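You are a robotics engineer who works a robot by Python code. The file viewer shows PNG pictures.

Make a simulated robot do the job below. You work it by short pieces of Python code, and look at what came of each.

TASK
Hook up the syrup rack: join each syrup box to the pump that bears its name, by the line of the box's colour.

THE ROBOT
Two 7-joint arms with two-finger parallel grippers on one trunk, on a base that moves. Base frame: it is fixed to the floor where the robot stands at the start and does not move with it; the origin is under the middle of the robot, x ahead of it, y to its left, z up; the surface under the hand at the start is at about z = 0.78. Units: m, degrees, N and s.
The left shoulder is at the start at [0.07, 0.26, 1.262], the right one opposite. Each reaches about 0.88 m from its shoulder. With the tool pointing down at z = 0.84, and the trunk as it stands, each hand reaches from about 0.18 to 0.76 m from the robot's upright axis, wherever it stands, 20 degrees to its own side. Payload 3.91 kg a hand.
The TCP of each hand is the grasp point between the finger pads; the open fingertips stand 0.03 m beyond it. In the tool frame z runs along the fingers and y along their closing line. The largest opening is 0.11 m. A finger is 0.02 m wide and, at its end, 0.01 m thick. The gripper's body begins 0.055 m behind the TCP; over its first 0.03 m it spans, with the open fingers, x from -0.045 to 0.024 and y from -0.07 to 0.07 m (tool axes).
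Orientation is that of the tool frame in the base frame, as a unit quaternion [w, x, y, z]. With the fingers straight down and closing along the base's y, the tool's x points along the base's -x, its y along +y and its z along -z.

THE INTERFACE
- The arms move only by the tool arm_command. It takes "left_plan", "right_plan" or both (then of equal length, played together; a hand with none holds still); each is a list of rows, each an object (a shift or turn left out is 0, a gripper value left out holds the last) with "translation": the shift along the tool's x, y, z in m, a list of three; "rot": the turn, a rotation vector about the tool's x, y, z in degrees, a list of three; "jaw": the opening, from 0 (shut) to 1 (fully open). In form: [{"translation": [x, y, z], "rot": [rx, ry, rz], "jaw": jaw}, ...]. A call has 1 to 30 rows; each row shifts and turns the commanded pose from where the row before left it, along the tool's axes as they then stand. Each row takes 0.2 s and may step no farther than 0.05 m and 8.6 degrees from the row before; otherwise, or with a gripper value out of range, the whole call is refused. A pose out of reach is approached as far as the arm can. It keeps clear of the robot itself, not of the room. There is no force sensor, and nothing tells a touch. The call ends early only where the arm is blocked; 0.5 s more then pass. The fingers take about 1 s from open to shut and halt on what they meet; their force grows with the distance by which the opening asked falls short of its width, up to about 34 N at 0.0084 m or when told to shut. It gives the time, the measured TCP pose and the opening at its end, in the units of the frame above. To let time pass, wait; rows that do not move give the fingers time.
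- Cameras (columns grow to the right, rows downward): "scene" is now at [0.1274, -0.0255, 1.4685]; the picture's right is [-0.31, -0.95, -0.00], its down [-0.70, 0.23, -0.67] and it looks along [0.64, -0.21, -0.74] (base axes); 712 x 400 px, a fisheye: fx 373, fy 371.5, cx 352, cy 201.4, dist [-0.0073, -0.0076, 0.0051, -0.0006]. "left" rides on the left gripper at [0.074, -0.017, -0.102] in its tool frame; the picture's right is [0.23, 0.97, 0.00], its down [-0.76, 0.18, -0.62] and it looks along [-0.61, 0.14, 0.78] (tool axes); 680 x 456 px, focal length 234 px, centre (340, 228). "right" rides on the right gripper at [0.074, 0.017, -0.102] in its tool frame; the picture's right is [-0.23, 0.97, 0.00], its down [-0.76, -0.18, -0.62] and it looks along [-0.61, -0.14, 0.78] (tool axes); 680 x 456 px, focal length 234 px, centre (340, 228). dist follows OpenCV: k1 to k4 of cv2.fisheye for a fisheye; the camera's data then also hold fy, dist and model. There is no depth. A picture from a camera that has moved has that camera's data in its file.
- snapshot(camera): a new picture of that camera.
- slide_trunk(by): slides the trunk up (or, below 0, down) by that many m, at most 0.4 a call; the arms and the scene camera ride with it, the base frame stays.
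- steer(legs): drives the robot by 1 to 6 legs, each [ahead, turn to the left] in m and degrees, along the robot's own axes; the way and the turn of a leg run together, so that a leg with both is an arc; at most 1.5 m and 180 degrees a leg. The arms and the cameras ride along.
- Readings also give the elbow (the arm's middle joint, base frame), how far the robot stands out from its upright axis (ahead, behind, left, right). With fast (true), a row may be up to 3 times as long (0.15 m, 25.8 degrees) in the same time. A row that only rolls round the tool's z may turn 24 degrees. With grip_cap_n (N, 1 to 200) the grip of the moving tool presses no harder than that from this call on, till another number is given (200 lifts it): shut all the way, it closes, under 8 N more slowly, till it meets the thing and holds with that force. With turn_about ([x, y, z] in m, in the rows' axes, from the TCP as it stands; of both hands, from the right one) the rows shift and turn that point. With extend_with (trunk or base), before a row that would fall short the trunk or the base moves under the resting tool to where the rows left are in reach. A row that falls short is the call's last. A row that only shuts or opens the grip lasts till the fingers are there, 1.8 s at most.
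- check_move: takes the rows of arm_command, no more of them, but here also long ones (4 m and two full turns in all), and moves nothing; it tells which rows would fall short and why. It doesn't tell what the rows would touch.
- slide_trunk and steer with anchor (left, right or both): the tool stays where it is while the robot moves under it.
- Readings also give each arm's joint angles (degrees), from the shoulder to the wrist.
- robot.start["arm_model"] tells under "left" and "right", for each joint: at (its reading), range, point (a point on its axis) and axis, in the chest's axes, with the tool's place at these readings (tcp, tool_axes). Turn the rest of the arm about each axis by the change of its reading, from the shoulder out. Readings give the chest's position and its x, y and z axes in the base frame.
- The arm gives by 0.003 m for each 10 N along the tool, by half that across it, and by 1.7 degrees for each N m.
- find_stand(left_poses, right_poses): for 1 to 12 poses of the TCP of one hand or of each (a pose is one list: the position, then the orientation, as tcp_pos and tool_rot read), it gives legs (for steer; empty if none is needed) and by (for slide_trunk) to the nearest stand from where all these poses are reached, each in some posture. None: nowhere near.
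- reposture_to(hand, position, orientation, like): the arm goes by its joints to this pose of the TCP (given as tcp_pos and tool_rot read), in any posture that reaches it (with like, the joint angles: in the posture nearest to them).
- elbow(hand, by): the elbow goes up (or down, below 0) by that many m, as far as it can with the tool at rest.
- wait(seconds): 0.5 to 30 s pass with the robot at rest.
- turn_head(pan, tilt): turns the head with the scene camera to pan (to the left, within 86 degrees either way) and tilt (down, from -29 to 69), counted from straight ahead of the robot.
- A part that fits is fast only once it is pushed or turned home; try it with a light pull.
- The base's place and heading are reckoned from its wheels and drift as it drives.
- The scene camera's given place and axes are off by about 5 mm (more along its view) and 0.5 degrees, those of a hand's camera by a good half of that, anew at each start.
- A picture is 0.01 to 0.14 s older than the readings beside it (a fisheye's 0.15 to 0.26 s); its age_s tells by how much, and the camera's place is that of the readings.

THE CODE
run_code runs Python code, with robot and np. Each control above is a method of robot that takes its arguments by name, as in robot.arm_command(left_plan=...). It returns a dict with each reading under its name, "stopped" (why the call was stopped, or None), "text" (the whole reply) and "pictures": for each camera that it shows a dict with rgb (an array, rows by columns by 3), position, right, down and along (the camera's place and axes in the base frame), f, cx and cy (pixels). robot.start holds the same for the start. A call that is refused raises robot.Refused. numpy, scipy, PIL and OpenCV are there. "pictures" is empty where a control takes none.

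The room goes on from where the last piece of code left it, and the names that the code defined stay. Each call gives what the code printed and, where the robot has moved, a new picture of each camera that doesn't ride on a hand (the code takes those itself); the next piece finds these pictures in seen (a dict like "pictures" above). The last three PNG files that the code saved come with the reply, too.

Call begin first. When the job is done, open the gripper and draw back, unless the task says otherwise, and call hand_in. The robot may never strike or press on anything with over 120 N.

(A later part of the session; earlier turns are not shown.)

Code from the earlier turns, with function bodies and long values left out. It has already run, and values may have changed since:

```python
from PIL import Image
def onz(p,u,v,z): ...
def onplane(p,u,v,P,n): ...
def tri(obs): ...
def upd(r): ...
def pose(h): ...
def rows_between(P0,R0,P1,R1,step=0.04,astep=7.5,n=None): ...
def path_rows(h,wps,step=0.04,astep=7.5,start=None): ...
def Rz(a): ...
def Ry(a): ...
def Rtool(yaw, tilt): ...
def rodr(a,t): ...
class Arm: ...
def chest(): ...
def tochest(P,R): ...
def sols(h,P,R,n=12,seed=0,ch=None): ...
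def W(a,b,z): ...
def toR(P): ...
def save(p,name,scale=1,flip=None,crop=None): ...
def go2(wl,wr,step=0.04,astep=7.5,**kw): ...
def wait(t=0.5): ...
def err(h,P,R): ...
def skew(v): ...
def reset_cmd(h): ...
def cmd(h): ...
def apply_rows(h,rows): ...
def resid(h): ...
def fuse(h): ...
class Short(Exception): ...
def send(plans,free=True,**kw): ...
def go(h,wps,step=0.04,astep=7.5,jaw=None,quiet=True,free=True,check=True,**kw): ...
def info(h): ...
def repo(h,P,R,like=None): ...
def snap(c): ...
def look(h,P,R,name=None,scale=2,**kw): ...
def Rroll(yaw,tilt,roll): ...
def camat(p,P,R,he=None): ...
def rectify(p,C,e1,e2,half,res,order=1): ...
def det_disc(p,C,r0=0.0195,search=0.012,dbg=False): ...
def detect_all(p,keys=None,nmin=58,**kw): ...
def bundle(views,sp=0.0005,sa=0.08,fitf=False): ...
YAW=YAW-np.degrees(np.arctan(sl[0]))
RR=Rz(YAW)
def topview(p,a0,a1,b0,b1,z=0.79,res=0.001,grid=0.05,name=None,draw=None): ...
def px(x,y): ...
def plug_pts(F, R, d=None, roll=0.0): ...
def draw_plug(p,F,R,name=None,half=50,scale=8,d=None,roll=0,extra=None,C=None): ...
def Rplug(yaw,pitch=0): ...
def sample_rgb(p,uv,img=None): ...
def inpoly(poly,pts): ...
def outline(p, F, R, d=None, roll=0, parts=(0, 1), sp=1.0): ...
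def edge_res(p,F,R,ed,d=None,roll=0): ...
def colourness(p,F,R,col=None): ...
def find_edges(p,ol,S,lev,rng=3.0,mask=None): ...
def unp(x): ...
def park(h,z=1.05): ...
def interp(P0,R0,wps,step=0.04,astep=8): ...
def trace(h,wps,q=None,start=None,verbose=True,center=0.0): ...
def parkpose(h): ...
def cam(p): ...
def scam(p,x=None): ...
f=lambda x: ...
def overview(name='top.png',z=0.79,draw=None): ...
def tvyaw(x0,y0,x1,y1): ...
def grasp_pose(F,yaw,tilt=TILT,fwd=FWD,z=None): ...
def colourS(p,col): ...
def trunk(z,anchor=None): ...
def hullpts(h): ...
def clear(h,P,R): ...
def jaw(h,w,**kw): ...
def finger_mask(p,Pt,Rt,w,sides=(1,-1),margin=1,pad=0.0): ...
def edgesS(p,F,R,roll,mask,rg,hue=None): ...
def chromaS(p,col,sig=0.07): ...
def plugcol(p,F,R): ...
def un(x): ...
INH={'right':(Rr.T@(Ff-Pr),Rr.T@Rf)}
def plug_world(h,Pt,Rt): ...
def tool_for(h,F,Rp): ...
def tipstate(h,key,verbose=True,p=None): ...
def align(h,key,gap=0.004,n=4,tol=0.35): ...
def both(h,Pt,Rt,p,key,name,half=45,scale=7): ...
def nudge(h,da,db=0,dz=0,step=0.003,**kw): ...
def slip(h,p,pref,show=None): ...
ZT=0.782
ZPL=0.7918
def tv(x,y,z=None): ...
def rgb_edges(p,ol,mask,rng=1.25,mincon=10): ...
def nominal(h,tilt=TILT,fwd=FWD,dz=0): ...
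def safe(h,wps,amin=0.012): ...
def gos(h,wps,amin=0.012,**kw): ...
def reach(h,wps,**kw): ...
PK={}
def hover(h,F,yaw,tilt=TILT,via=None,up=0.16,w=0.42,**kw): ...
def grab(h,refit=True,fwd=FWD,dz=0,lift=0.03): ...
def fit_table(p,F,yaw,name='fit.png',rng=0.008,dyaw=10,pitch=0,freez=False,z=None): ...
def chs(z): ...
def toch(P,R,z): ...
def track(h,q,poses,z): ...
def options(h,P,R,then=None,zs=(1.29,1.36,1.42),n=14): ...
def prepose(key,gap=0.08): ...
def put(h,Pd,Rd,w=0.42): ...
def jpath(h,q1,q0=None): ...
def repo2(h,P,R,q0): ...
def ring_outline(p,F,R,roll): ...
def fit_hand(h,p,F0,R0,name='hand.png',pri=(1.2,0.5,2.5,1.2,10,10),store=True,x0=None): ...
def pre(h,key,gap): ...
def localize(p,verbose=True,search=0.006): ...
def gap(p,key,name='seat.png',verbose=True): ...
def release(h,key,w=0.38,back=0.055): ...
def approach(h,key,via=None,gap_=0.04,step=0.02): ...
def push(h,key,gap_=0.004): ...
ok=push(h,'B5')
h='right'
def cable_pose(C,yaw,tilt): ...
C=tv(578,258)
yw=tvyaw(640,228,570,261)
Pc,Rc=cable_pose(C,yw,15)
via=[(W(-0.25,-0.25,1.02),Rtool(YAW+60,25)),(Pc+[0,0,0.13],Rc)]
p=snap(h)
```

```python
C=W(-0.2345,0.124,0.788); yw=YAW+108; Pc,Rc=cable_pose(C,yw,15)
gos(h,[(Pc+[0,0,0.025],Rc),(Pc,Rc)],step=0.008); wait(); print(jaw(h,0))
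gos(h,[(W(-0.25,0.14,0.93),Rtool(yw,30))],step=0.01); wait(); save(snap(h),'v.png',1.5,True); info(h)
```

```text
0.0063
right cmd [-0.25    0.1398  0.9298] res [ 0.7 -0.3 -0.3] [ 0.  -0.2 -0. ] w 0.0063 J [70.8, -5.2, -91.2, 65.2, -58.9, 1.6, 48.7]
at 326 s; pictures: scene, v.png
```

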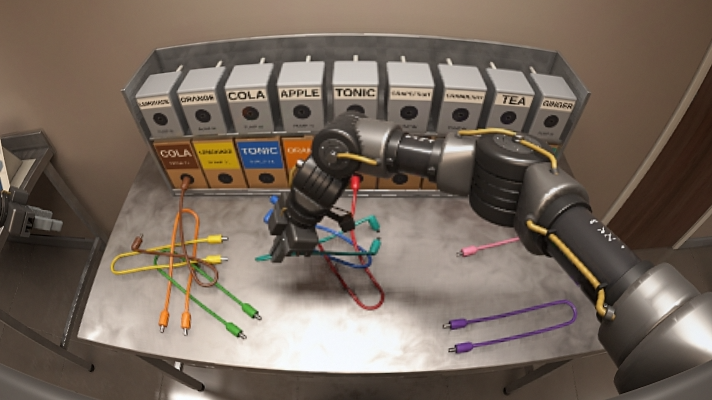

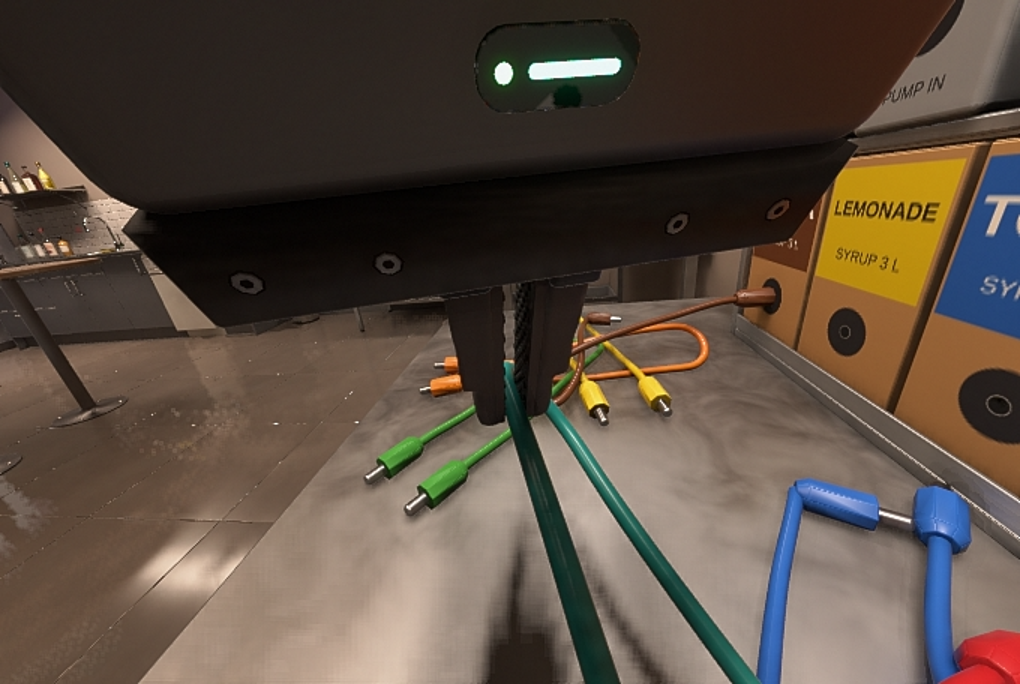

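```python
wps=[(W(-0.27,0.15,1.05),Rtool(yw,45)),(W(-0.25,0.08,1.18),Rtool(yw-10,60))]
print(reach(h,wps))
gos(h,wps[:1],step=0.01); wait(); save(snap('left'),'a.png',1.5,True); save(snap('scene'),'c.png',3,crop=(200,100,520,380))
gos(h,wps[1:],step=0.01); wait(); save(snap('left'),'b.png',1.5,True); info(h)
```

```text
every row is in reach
right cmd [-0.2503  0.0795  1.1802] res [-1.1 -0.1  0.6] [ 0.4  0.2 -0.2] w 0.0063 J [72.8, 18.5, -62.9, 102.1, -56.4, 6.9, 72.6]
at 335 s; pictures: scene, a.png, c.png, b.png
```

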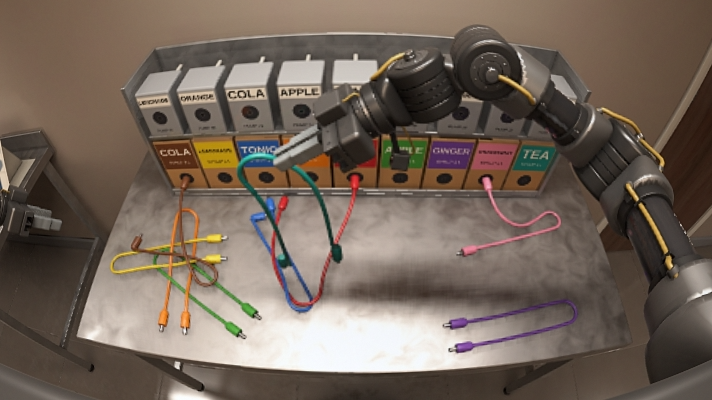

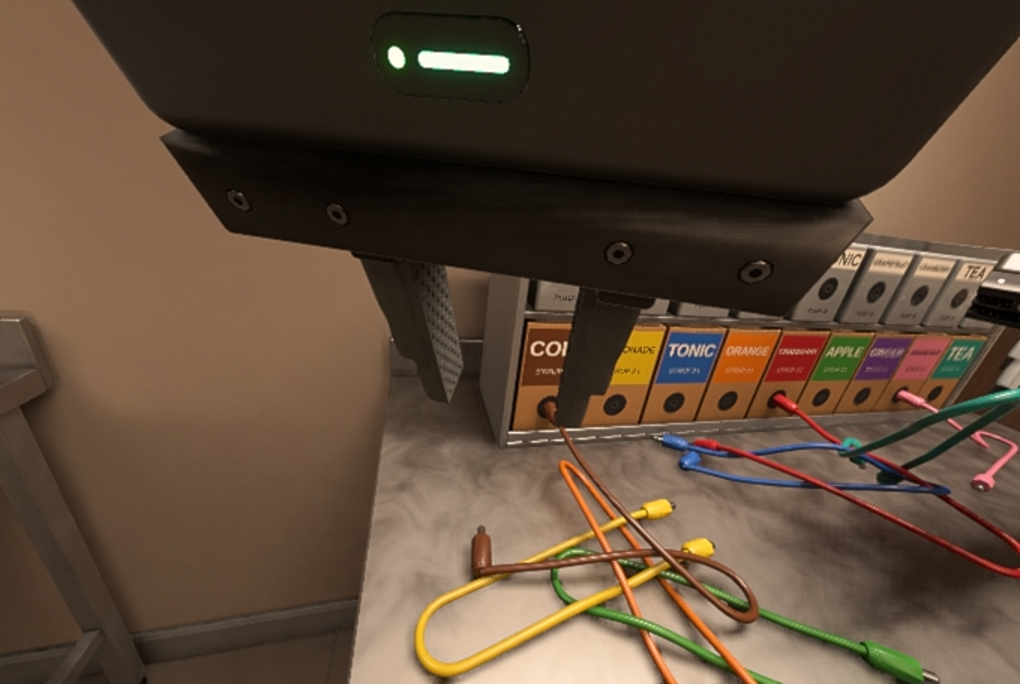

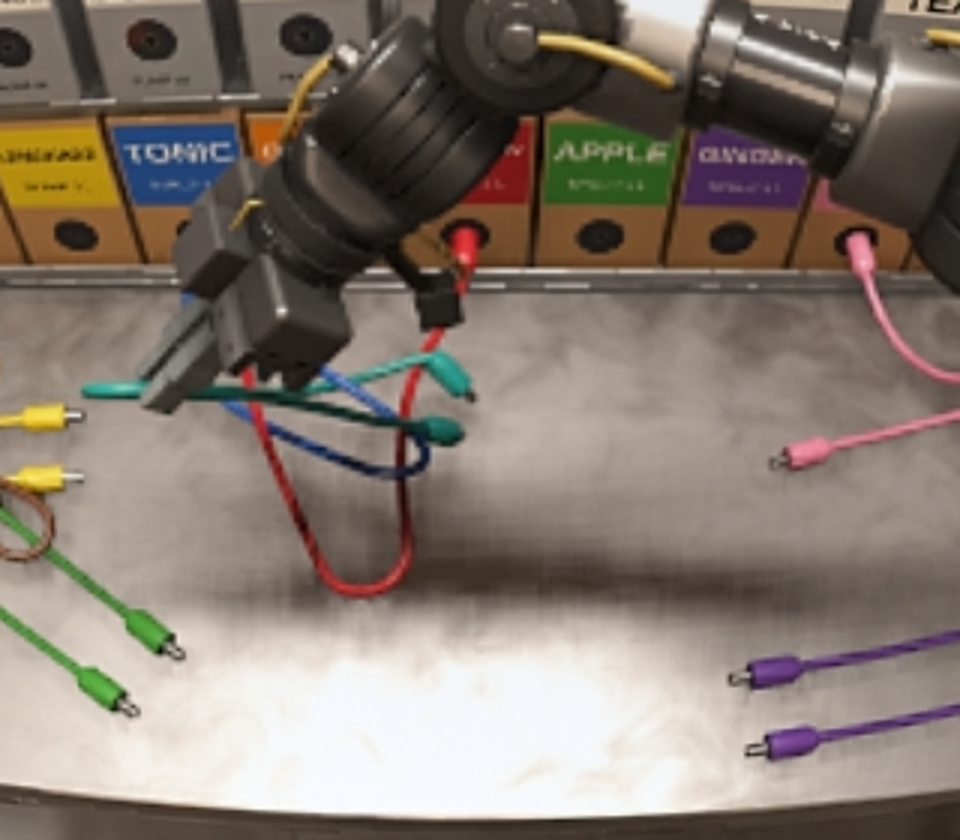

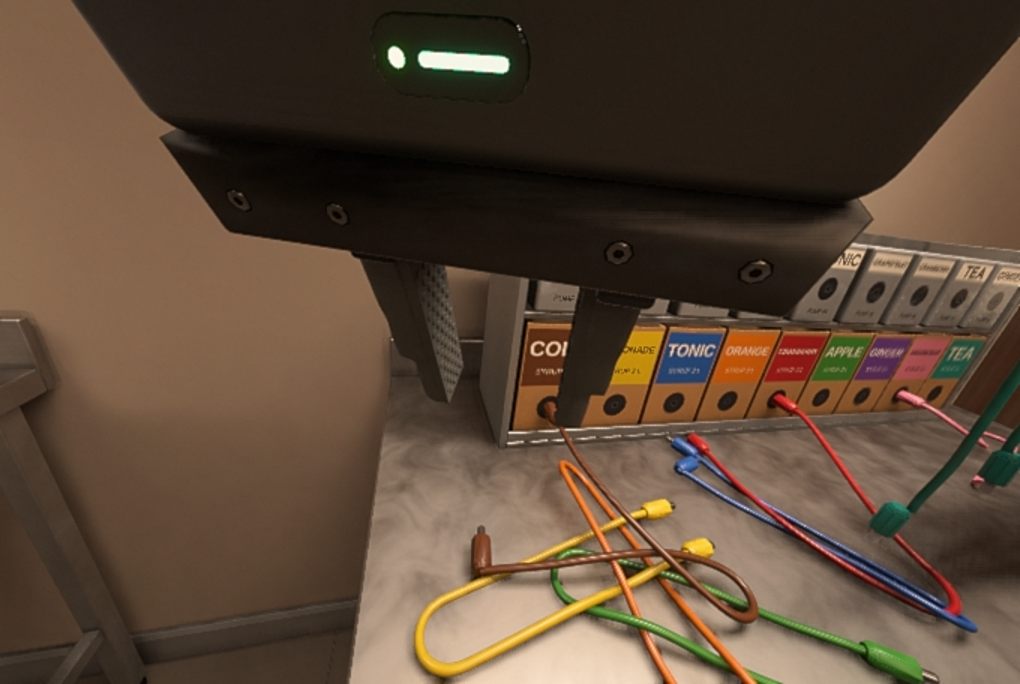

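```python
Pe,Re=cable_pose(W(-0.345,-0.52,0.79),YAW+250,15); Pe=Pe+[0,0,0.012]
wps=[(W(-0.27,-0.15,1.15),Rtool(YAW+110,35)),(W(-0.29,-0.30,1.13),Rtool(YAW+170,15)),(W(-0.28,-0.36,1.13),Rtool(YAW+250,15))]
print(reach(h,wps+[(W(-0.31,-0.45,1.0),Rtool(YAW+250,15)),(Pe,Re)]))
```

```text
every row is in reach
at 338 s; pictures: scene
```

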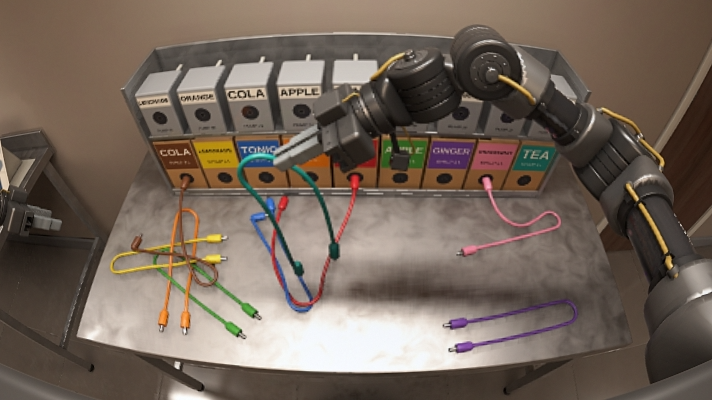

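```python
gos(h,wps,step=0.015,astep=5); wait(1); info(h); save(snap('scene'),'a.png',2); save(snap(h),'v.png',1.5,True)
```

```text
right cmd [-0.2801 -0.3601  1.1291] res [ 0.9 -0.3 -0.5] [-0.1  0.   0. ] w 0.0063 J [126.4, 35.4, -135.3, 118.4, -72.8, 16.9, -87.9]
at 354 s; pictures: scene, a.png, v.png
```

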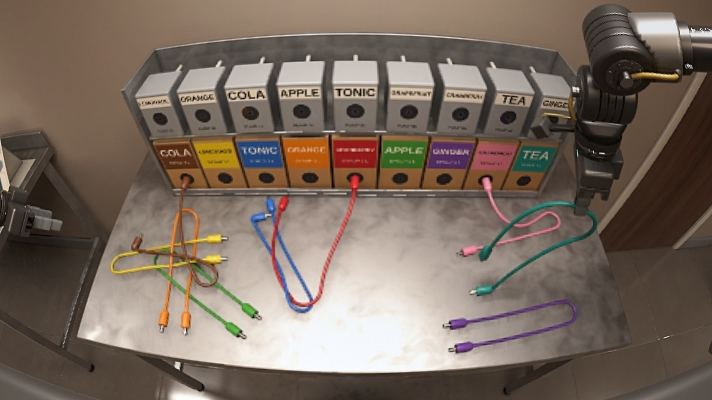

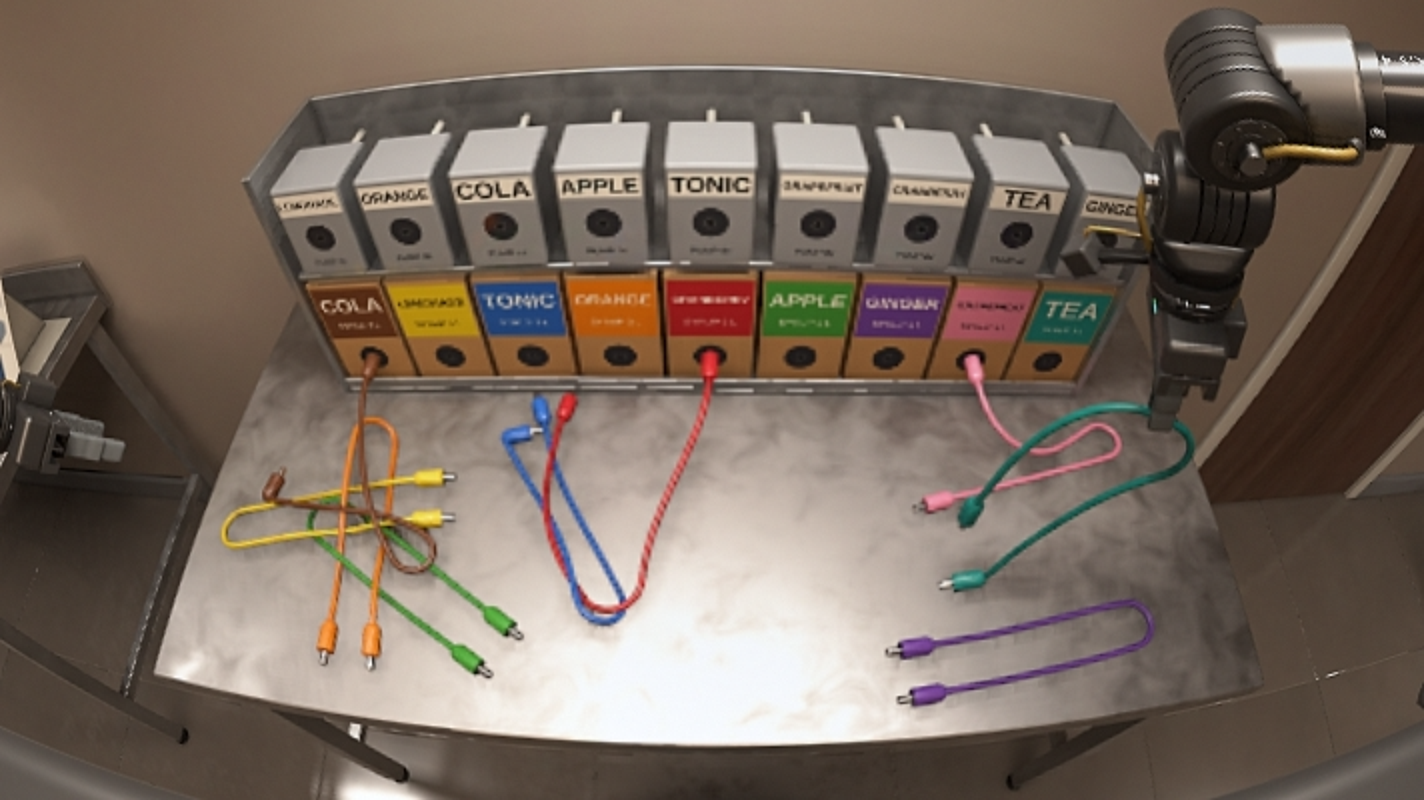

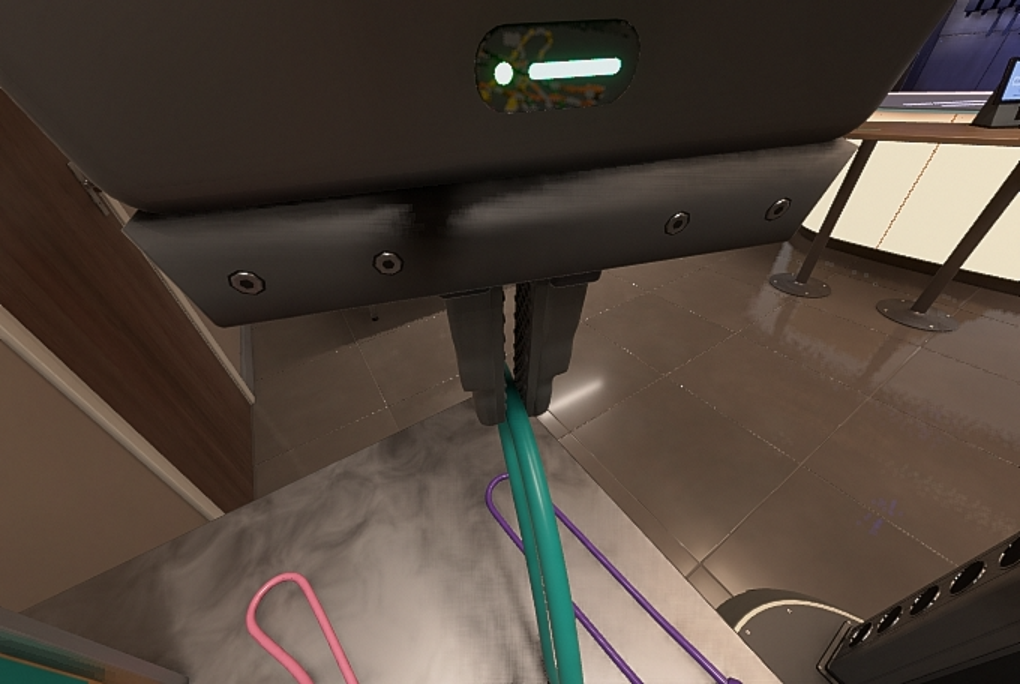

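```python
Pe,Re=cable_pose(W(-0.225,-0.56,0.79),YAW+268,15); Pe=Pe+[0,0,0.02]
wps=[(W(-0.25,-0.45,1.04),Rtool(YAW+262,15)),(W(-0.23,-0.53,0.92),Rtool(YAW+268,15))]
print(reach(h,wps+[(Pe+[0,0,0.03],Re),(Pe,Re)]))
gos(h,wps,step=0.012); wait(); save(snap('scene'),'a.png',3,crop=(400,150,712,400)); info(h)
```

```text
every row is in reach
right cmd [-0.2302 -0.53    0.9192] res [-1.  -0.1 -1.9] [-0.  -0.3  0. ] w 0.0063 J [90.1, 52.0, -124.6, 84.3, -64.3, -9.0, -143.4]
at 361 s; pictures: scene, a.png
```

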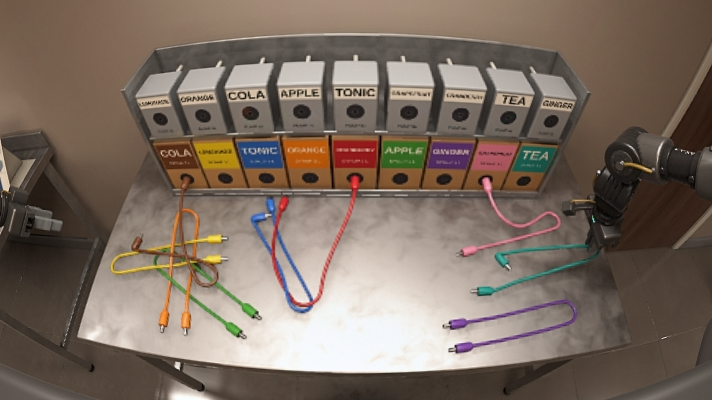

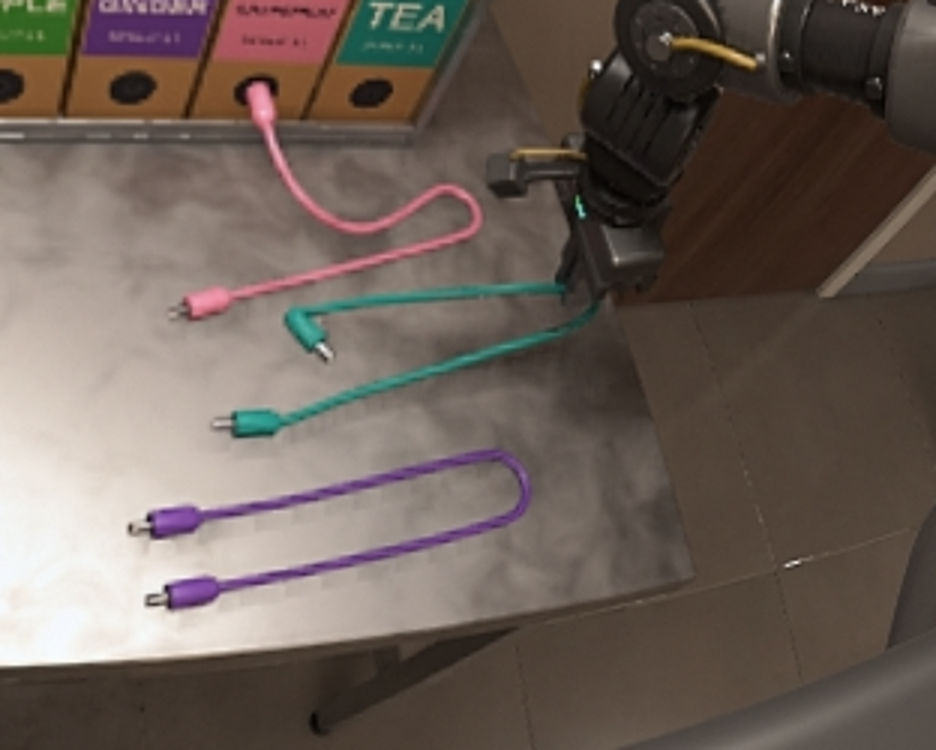

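```python
gos(h,[(Pe+[0,0,0.03],Re),(Pe,Re)],step=0.012); wait(); jaw(h,0.35)
gos(h,[(Pe+[0,0,0.15],Re),(W(-0.28,-0.58,1.05),Rtool(YAW+160,15)),(W(-0.30,-0.60,1.08),Rtool(YAW+70,25))]); info(h)
overview();
```

```text
right cmd [-0.3001 -0.6     1.0795] res [ 0.2  1.3 -1.4] [ 0.1 -0.   0. ] w 0.0386 J [111.3, 81.4, -115.3, 80.4, -77.3, 27.4, 21.6]
at 371 s; pictures: scene, top.png
```

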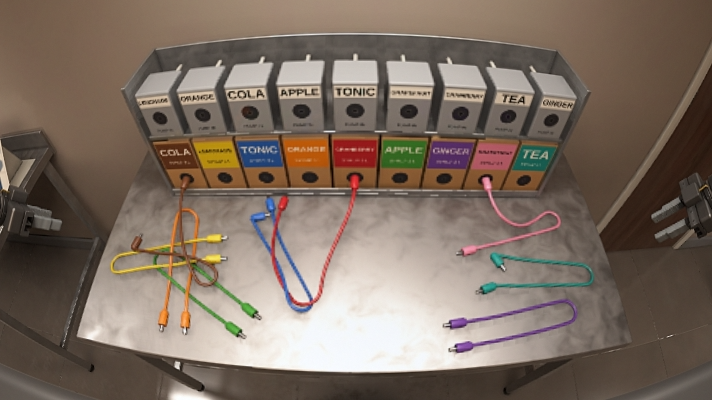

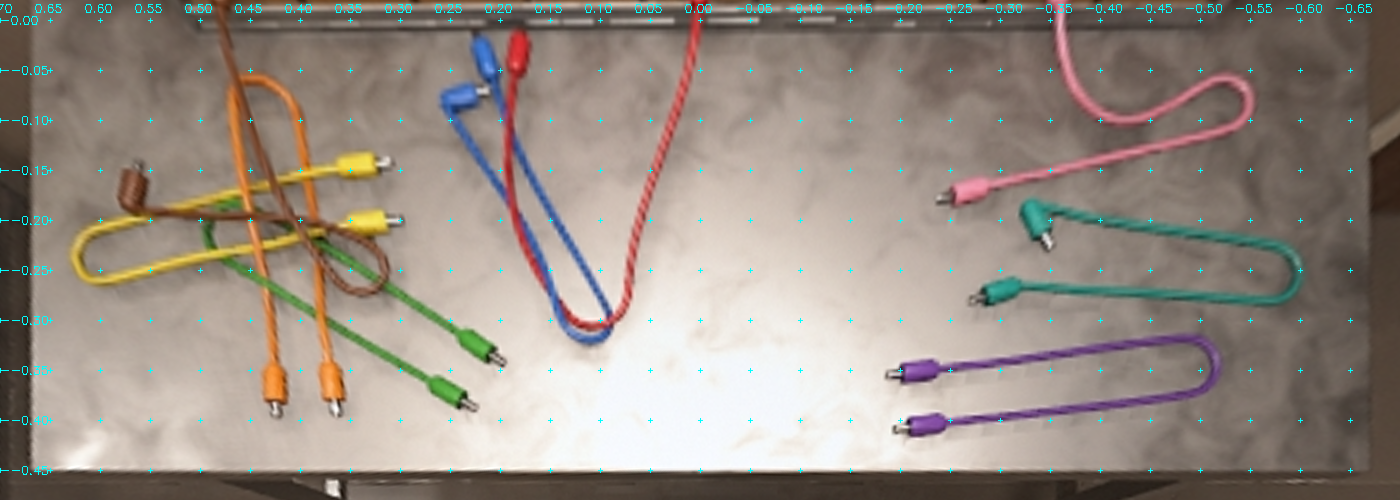

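```python
F=tv(1043,234); yw=YAW+(tvyaw(1030,205,1050,247)-YAW)%360; print(yw-YAW)
hover(h,F,yw,tilt=10,via=[(W(-0.25,-0.45,1.02),Rtool(YAW+130,15))],up=0.14,w=0.33)
```

```text
205.4633450618716
right cmd [-0.1887 -0.3311  0.8609] res [ 0.5 -0.6  2.9] [-0.1  0.   0.2] w 0.0364 J [84.5, 26.0, -127.9, 71.1, -59.5, 11.3, -66.8]
plug [-0.2126 -0.3427  0.7918] yaw 204.6 pitch -0.0 roll -2 moved [ 1.4  0.3 -0. ] res 0.40 n 104
at 377 s; pictures: scene, v.png, fit.png
```

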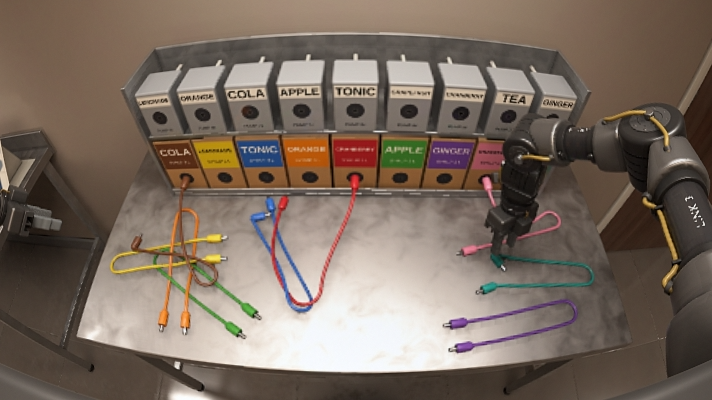

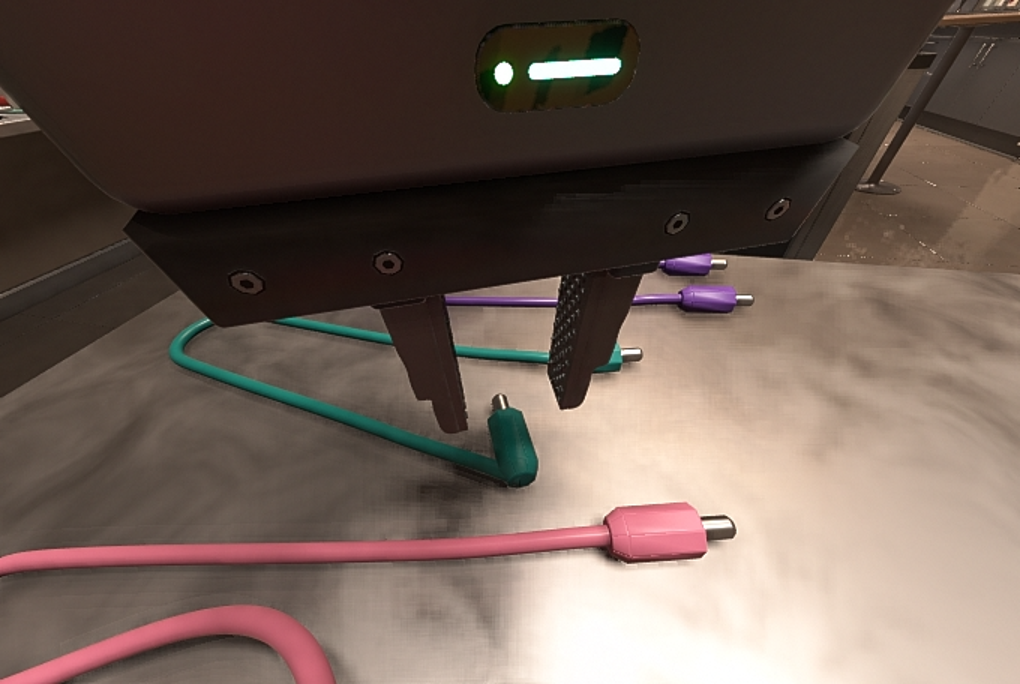

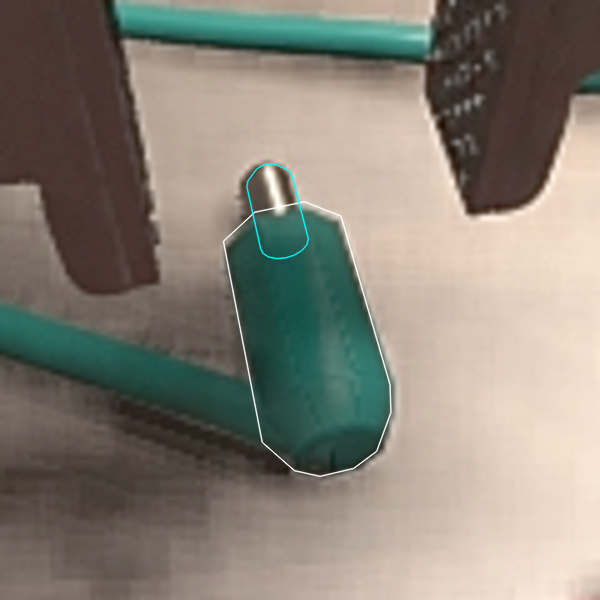

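```python
def swing(h,Fnew,yawnew,fwd=0.011,lift=0.02,w=0.36):
    k=PK[h]; F,yw,t=k['F'],k['yaw'],k['tilt']; Pg,Rg=grasp_pose(F,yw,t,fwd)
    gos(h,[(Pg+[0,0,0.025],Rg),(Pg,Rg)],step=0.008); wait(); print('width',jaw(h,0))
    J0=F-0.0365*Rz(yw)[:,0]; J1=Fnew-0.0365*Rz(yawnew)[:,0]; n=int(max(2,abs(yawnew-yw)/7,np.linalg.norm(J1-J0)/0.012)); wps=[(Pg+[0,0,lift],Rg)]
    for s_ in np.arange(1,n+1)/n:
        y=yw+s_*(yawnew-yw); P,R=grasp_pose(J0+s_*(J1-J0)+0.0365*Rz(y)[:,0],y,t,fwd); wps.append((P+[0,0,lift],R))
    gos(h,wps,step=0.015,astep=8,check=False); gos(h,[(P+[0,0,0.001],R)],step=0.008); wait(); jaw(h,w)
    gos(h,[(P+[0,0,0.05],R)],step=0.02)
Fn=W(-0.224,-0.30,ZPL)
swing(h,Fn,YAW+92)
hover(h,Fn,YAW+92,up=0,w=0.38,dyaw=15)
print(reach(h,[grasp_pose(Fn,YAW+92),prepose('B9',0.05),prepose('B9',-0.01)]))
```

```text
width 0.0186
right cmd [-0.2232 -0.3279  0.8598] res [-1.1  0.9 -1.8] [0.2 0.  0.2] w 0.0413 J [61.2, 49.8, -88.1, 78.3, -54.0, 14.1, 23.9]
plug [-0.2252 -0.3025  0.7918] yaw 95.3 pitch 0.1 roll -1 moved [-1.2 -2.5 -0. ] res 0.19 n 119
every row is in reach
at 389 s; pictures: scene, v.png, fit.png
```

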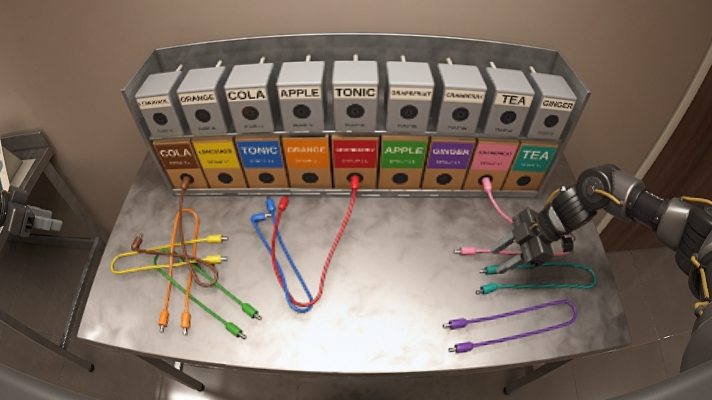

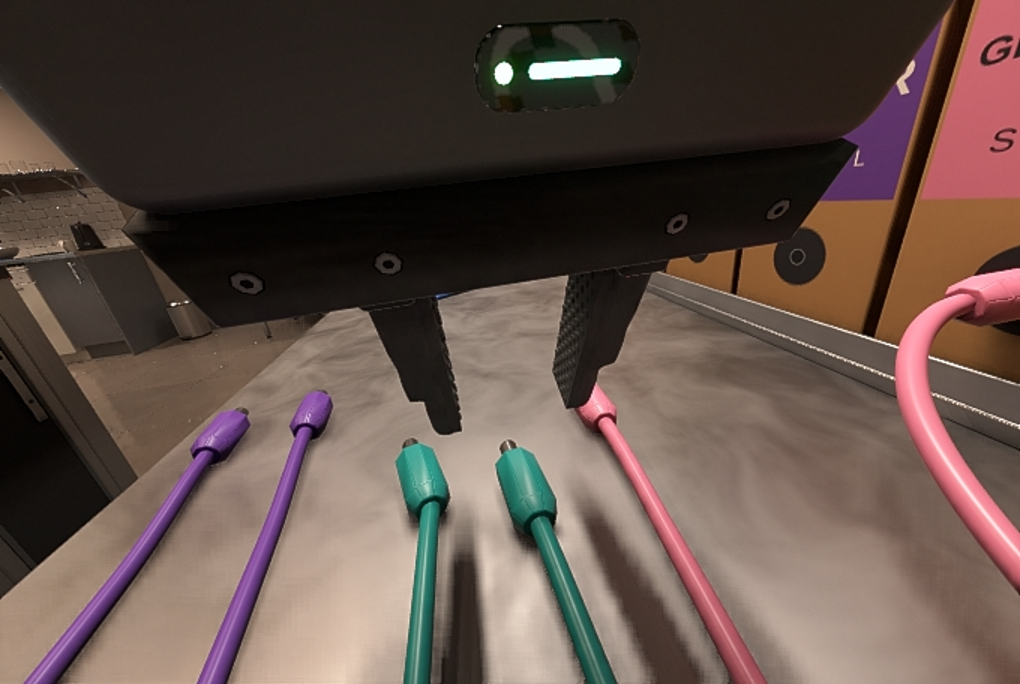

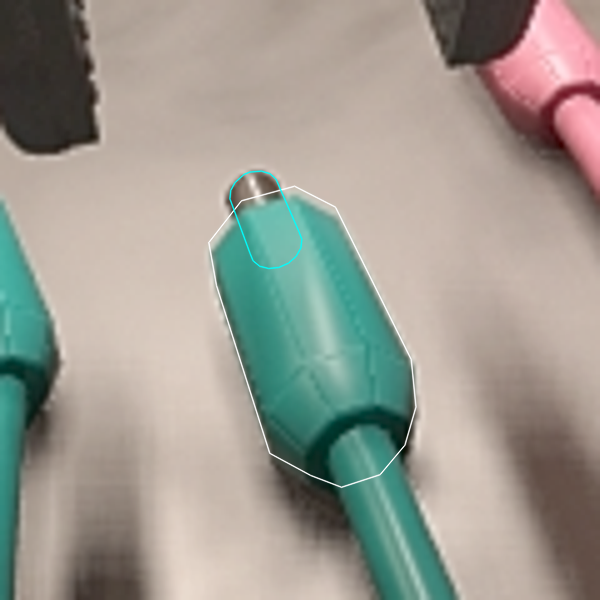

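```python
p=grab(h); Pg,Rg=PK[h]['Pg']
approach(h,'B9',via=[(Pg+[0,0,0.09],Rg),(W(-0.17,-0.42,0.92),Rtool(YAW+30,30))],step=0.015)
```

```text
plug [-0.2251 -0.304   0.7918] yaw 95.6 pitch 0.2 roll -1 moved [ 0.1 -1.6 -0. ] res 0.29 n 111
right cmd [-0.2225 -0.332   0.8149] res [-0.8 -1.4 -1. ] [ 0.1 -0.  -0. ] w 0.0413 J [59.7, 45.2, -93.0, 68.2, -50.7, 18.6, 16.5]
width 0.0183
inhand init [1. 0.] final [-0.6  0.2 -0.3  0.2 -2.9  0.7] tip [-0.6  0.2 -1.1] n 75 40 res 0.50
right cmd [-0.0834 -0.4409  0.8725] res [ 1.  -0.5 -1.3] [ 0.  -0.   0.1] w 0.0183 J [54.4, 49.7, -74.4, 72.7, -36.4, -24.2, 95.3]
{'c': 0.5, 'du': -0.5, 'dv': 0.375, 'mm': -0.1}
inhand init [0.5 0. ] final [ 2.  -0.1 -1.   1.4 -0.2 -1. ] tip [ 2.   0.3 -1. ] n 75 30 res 0.63
B9 tip mm [-39.1  -0.7  -1.1] yaw 0.1 pitch -0.0 true-cmd [ 0.7 -0.8 -0.9] read-cmd [ 1.  -0.5 -1.3] ['B7', 'B8'] w 0.0183
inhand init [1. 0.] final [-0.6  0.2 -0.3  0.2 -2.9  0.7] tip [-0.6  0.2 -1.1] n 75 40 res 0.50
every row is in reach
at 401 s; pictures: scene, v.png, hand.png
```

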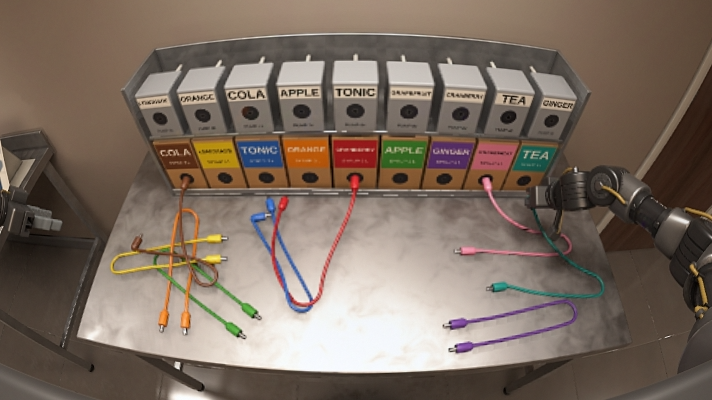

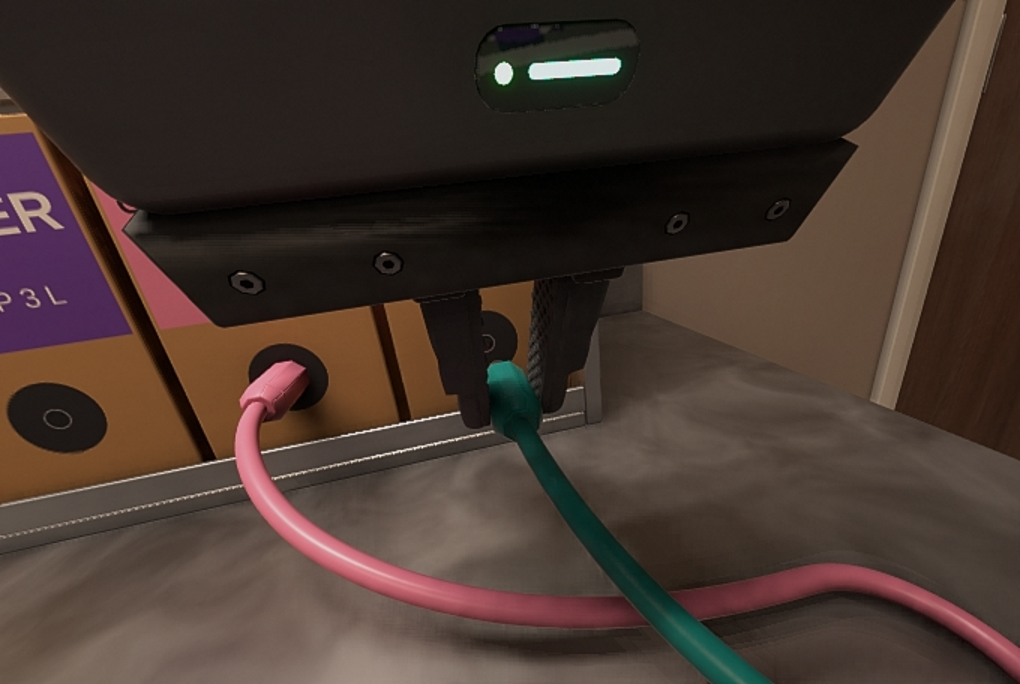

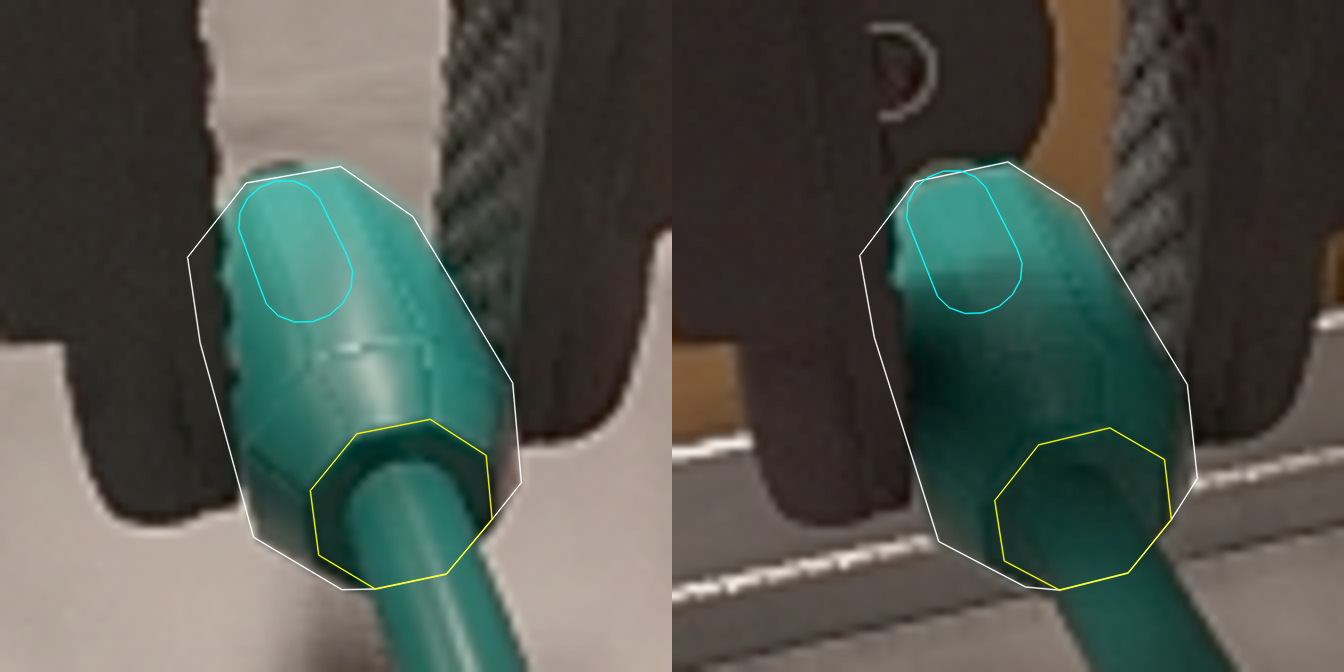

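```python
_fit_hand=fit_hand
def fit_hand(h,p,F0,R0,name='hand.png',store=True,**kw):
    im=_fit_hand(h,p,F0,R0,name=name,store=store,**kw)
    if store: F,R=INH[h]; INH[h]=(F,R@Rplug(0,1.5))
    return im
fit_hand(h,PK[h]['p'],*PK[h]['nom'],name=None)
ok=push(h,'B9'); print(ok)
if ok:
    p=release(h,'B9'); gap(p,'B8','a.png'); P,R=cmd(h); gos(h,[(W(-0.2,-0.46,1.02),Rtool(YAW+20,30)),parkpose(h)]); overview()
```

```text
inhand init [1. 0.] final [-0.6  0.2 -0.3  0.2 -2.9  0.7] tip [-0.6  0.2 -1.1] n 75 40 res 0.50
B9 tip mm [-4.  -0.  -0.5] yaw 0.0 pitch 0.2 true-cmd [-0.3 -0.1 -0.6] read-cmd [-1.3 -0.4 -1.6] ['B8'] w 0.0183
   cmd 4.5 tip [ 3.1  0.3 -0.2] lag 1.4 read 1.3 slip -0.1 0.72 ['B8']
   cmd 12.0 tip [ 8.  -0.   0.2] lag 4.0 read 3.6 slip -0.2 0.67 ['B8']
   cmd 19.0 tip [13.7  0.1 -0.1] lag 5.3 read 5.4 slip 0.0 0.74 ['B8']
   cmd 22.0 tip [13.7  0.1  0.1] lag 8.3 read 8.2 slip 0.0 0.7 ['B8']
   cmd 23.5 tip [13.8  0.1  0.1] lag 9.7 read 9.5 slip 0.0 0.7 ['B8']
   cmd 11.6 tip [13.4 -0.   0.1] lag -1.8 read -1.7 slip 0.1 0.75 ['B8']
HOME at 13.8; after light pull 13.4
True
B9 gap 0.3 mm [-0.  -0.   0.1  0.1 -3.4] n 122 ['B7', 'B8', 'B9']
B8 gap -0.2 mm [-0.  -0.   0.3 -0.3  0.3] n 146 ['B7', 'B8', 'B9']
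at 419 s; pictures: scene, seat.png, a.png, top.png
```

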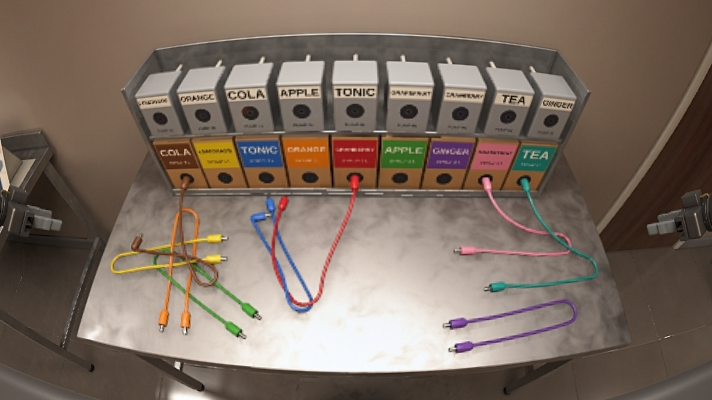

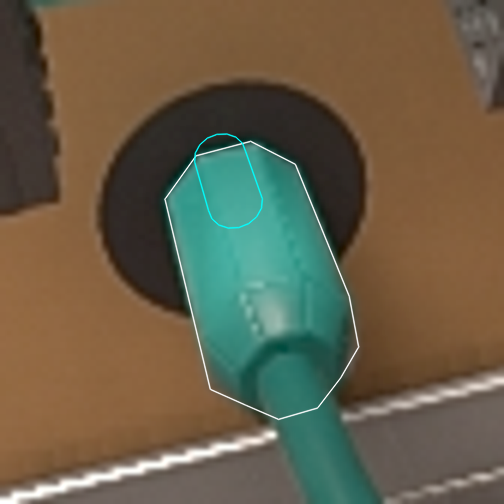

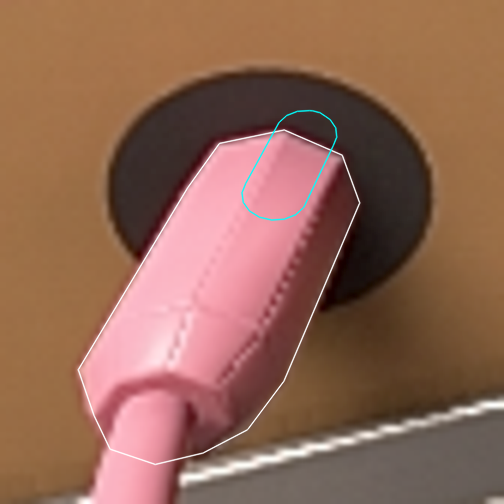

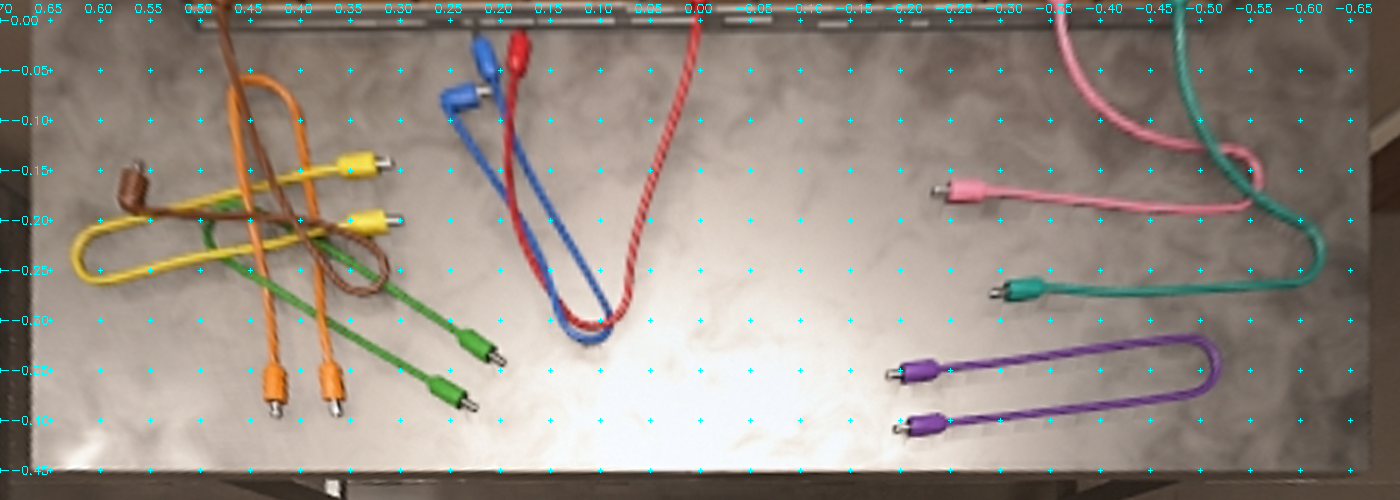

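```python
F=tv(903,373); yw=tvyaw(940,370,887,375); print(yw-YAW)
hover(h,F,yw,via=[(W(-0.33,-0.4,1.02),Rtool(YAW+70,25))],up=0.12,w=0.4)
p=grab(h); Pg,Rg=PK[h]['Pg']
via=[(Pg+[0,0,0.10],Rg),(W(-0.25,-0.22,0.96),Rtool(YAW+50,30))]
print(reach(h,via+[pre(h,'B7',0.04),pre(h,'B7',-0.026)]))
```

```text
95.38931175997341
right cmd [-0.3501 -0.2317  0.86  ] res [ 1.  -1.9  0.2] [0.1 0.1 0.1] w 0.0445 J [48.0, 53.3, -79.9, 110.0, -52.9, -7.9, 38.1]
plug [-0.3523 -0.2023  0.7918] yaw 96.8 pitch -1.0 roll 7 moved [ 0.7  0.7 -0. ] res 0.23 n 115
plug [-0.3525 -0.2022  0.7918] yaw 96.5 pitch -1.2 roll -1 moved [-0.2  0.1 -0. ] res 0.25 n 106
right cmd [-0.3497 -0.2303  0.8152] res [-1.1 -1.2  1. ] [ 0.1 -0.1  0.1] w 0.0445 J [44.4, 50.1, -81.2, 102.0, -49.4, -7.4, 30.7]
width 0.0183
inhand init [-0.5 -1.5] final [-1.3  0.1 -0.2  0.  -2.3  0.2] tip [-1.3  0.1 -0.8] n 71 39 res 0.53
every row is in reach
at 429 s; pictures: scene, v.png, fit.png, hand.png
```

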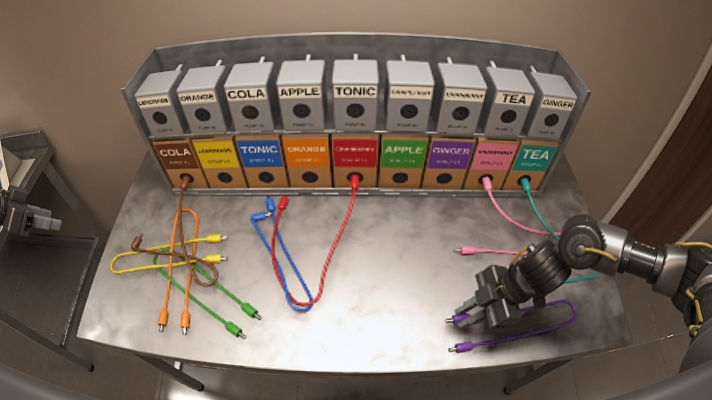

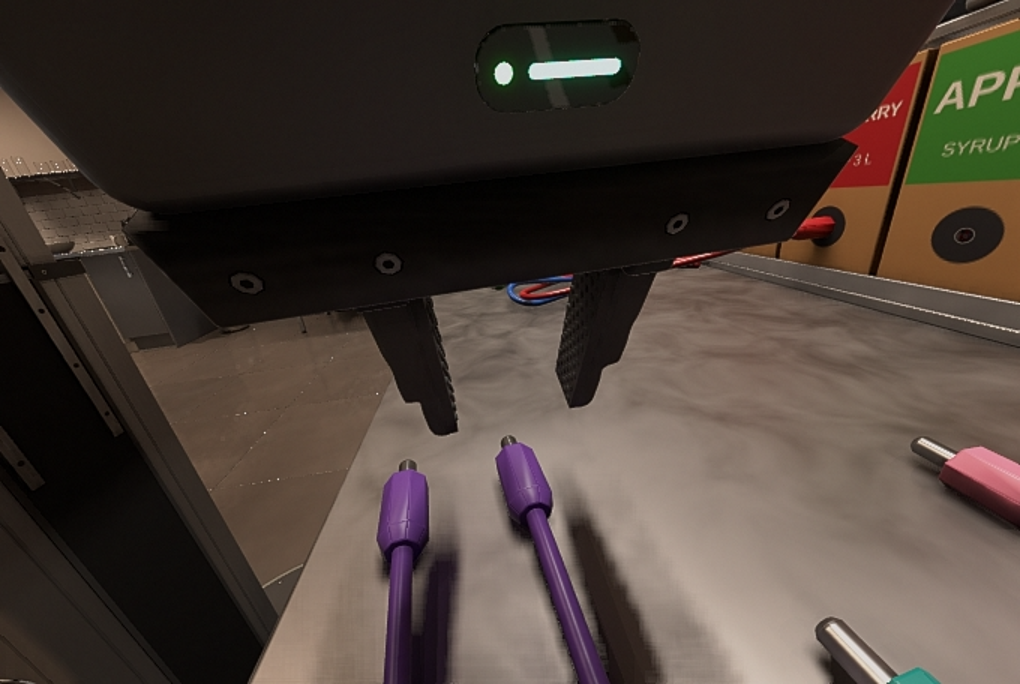

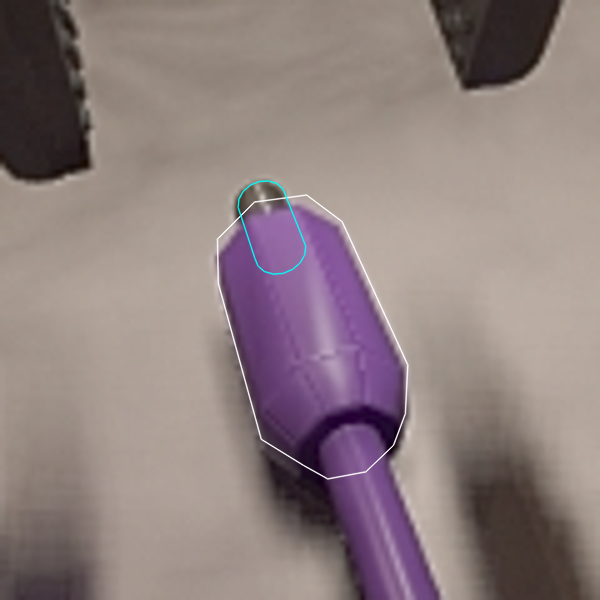

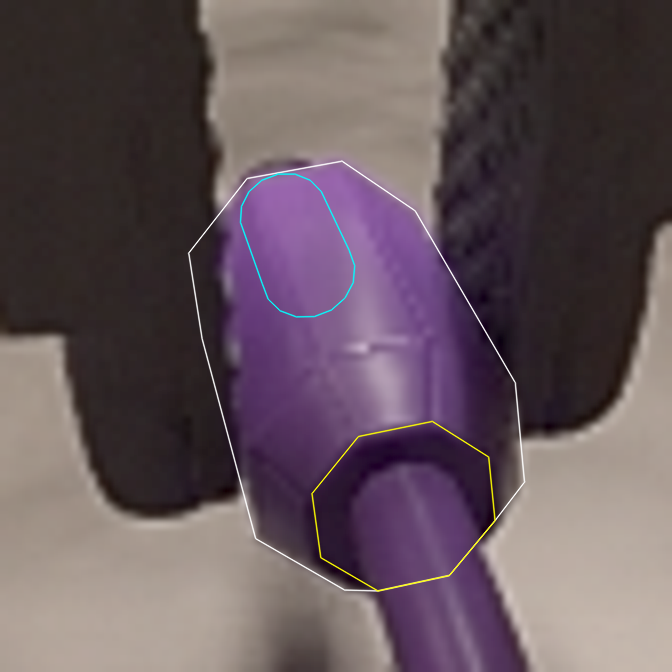

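```python
def fit_hand(h,p,F0,R0,name='hand.png',store=True,**kw):
    im=_fit_hand(h,p,F0+0.0004*R0[:,0],R0,name=name,store=store,**{'pri':(0.5,0.5,2.5,1.2,10,10),**kw})
    if store: F,R=INH[h]; INH[h]=(F,R@Rplug(0,1.5))
    return im
fit_hand(h,PK[h]['p'],*PK[h]['nom'],name=None)
approach(h,'B7',via=via,step=0.015)
```

```text
inhand init [-1.  -1.5] final [-1.1  0.  -0.5 -0.1 -2.2  0.4] tip [-1.1  0.  -1.1] n 70 38 res 0.52
right cmd [-0.0826 -0.2207  0.8739] res [-0.1  0.7 -0.6] [0.  0.1 0.2] w 0.0183 J [55.7, 28.8, -72.2, 77.3, -49.9, -45.7, 112.2]
{'c': 0.5, 'du': -0.5, 'dv': -0.375, 'mm': 0.5}
inhand init [-1.  -1.5] final [ 0.3 -0.  -0.9  1.5 -0.4  1.5] tip [ 0.3  0.4 -1. ] n 67 31 res 0.53
B7 tip mm [-39.9   0.6  -0.6] yaw 0.1 pitch -0.1 true-cmd [ 0.1  0.3 -0.5] read-cmd [-0.1  0.7 -0.6] ['B5', 'B6', 'B8', 'B9'] w 0.0183
inhand init [-1.  -1.5] final [-1.1  0.  -0.5 -0.1 -2.2  0.4] tip [-1.1  0.  -1.1] n 70 38 res 0.52
every row is in reach
at 435 s; pictures: scene, v.png, hand.png
```

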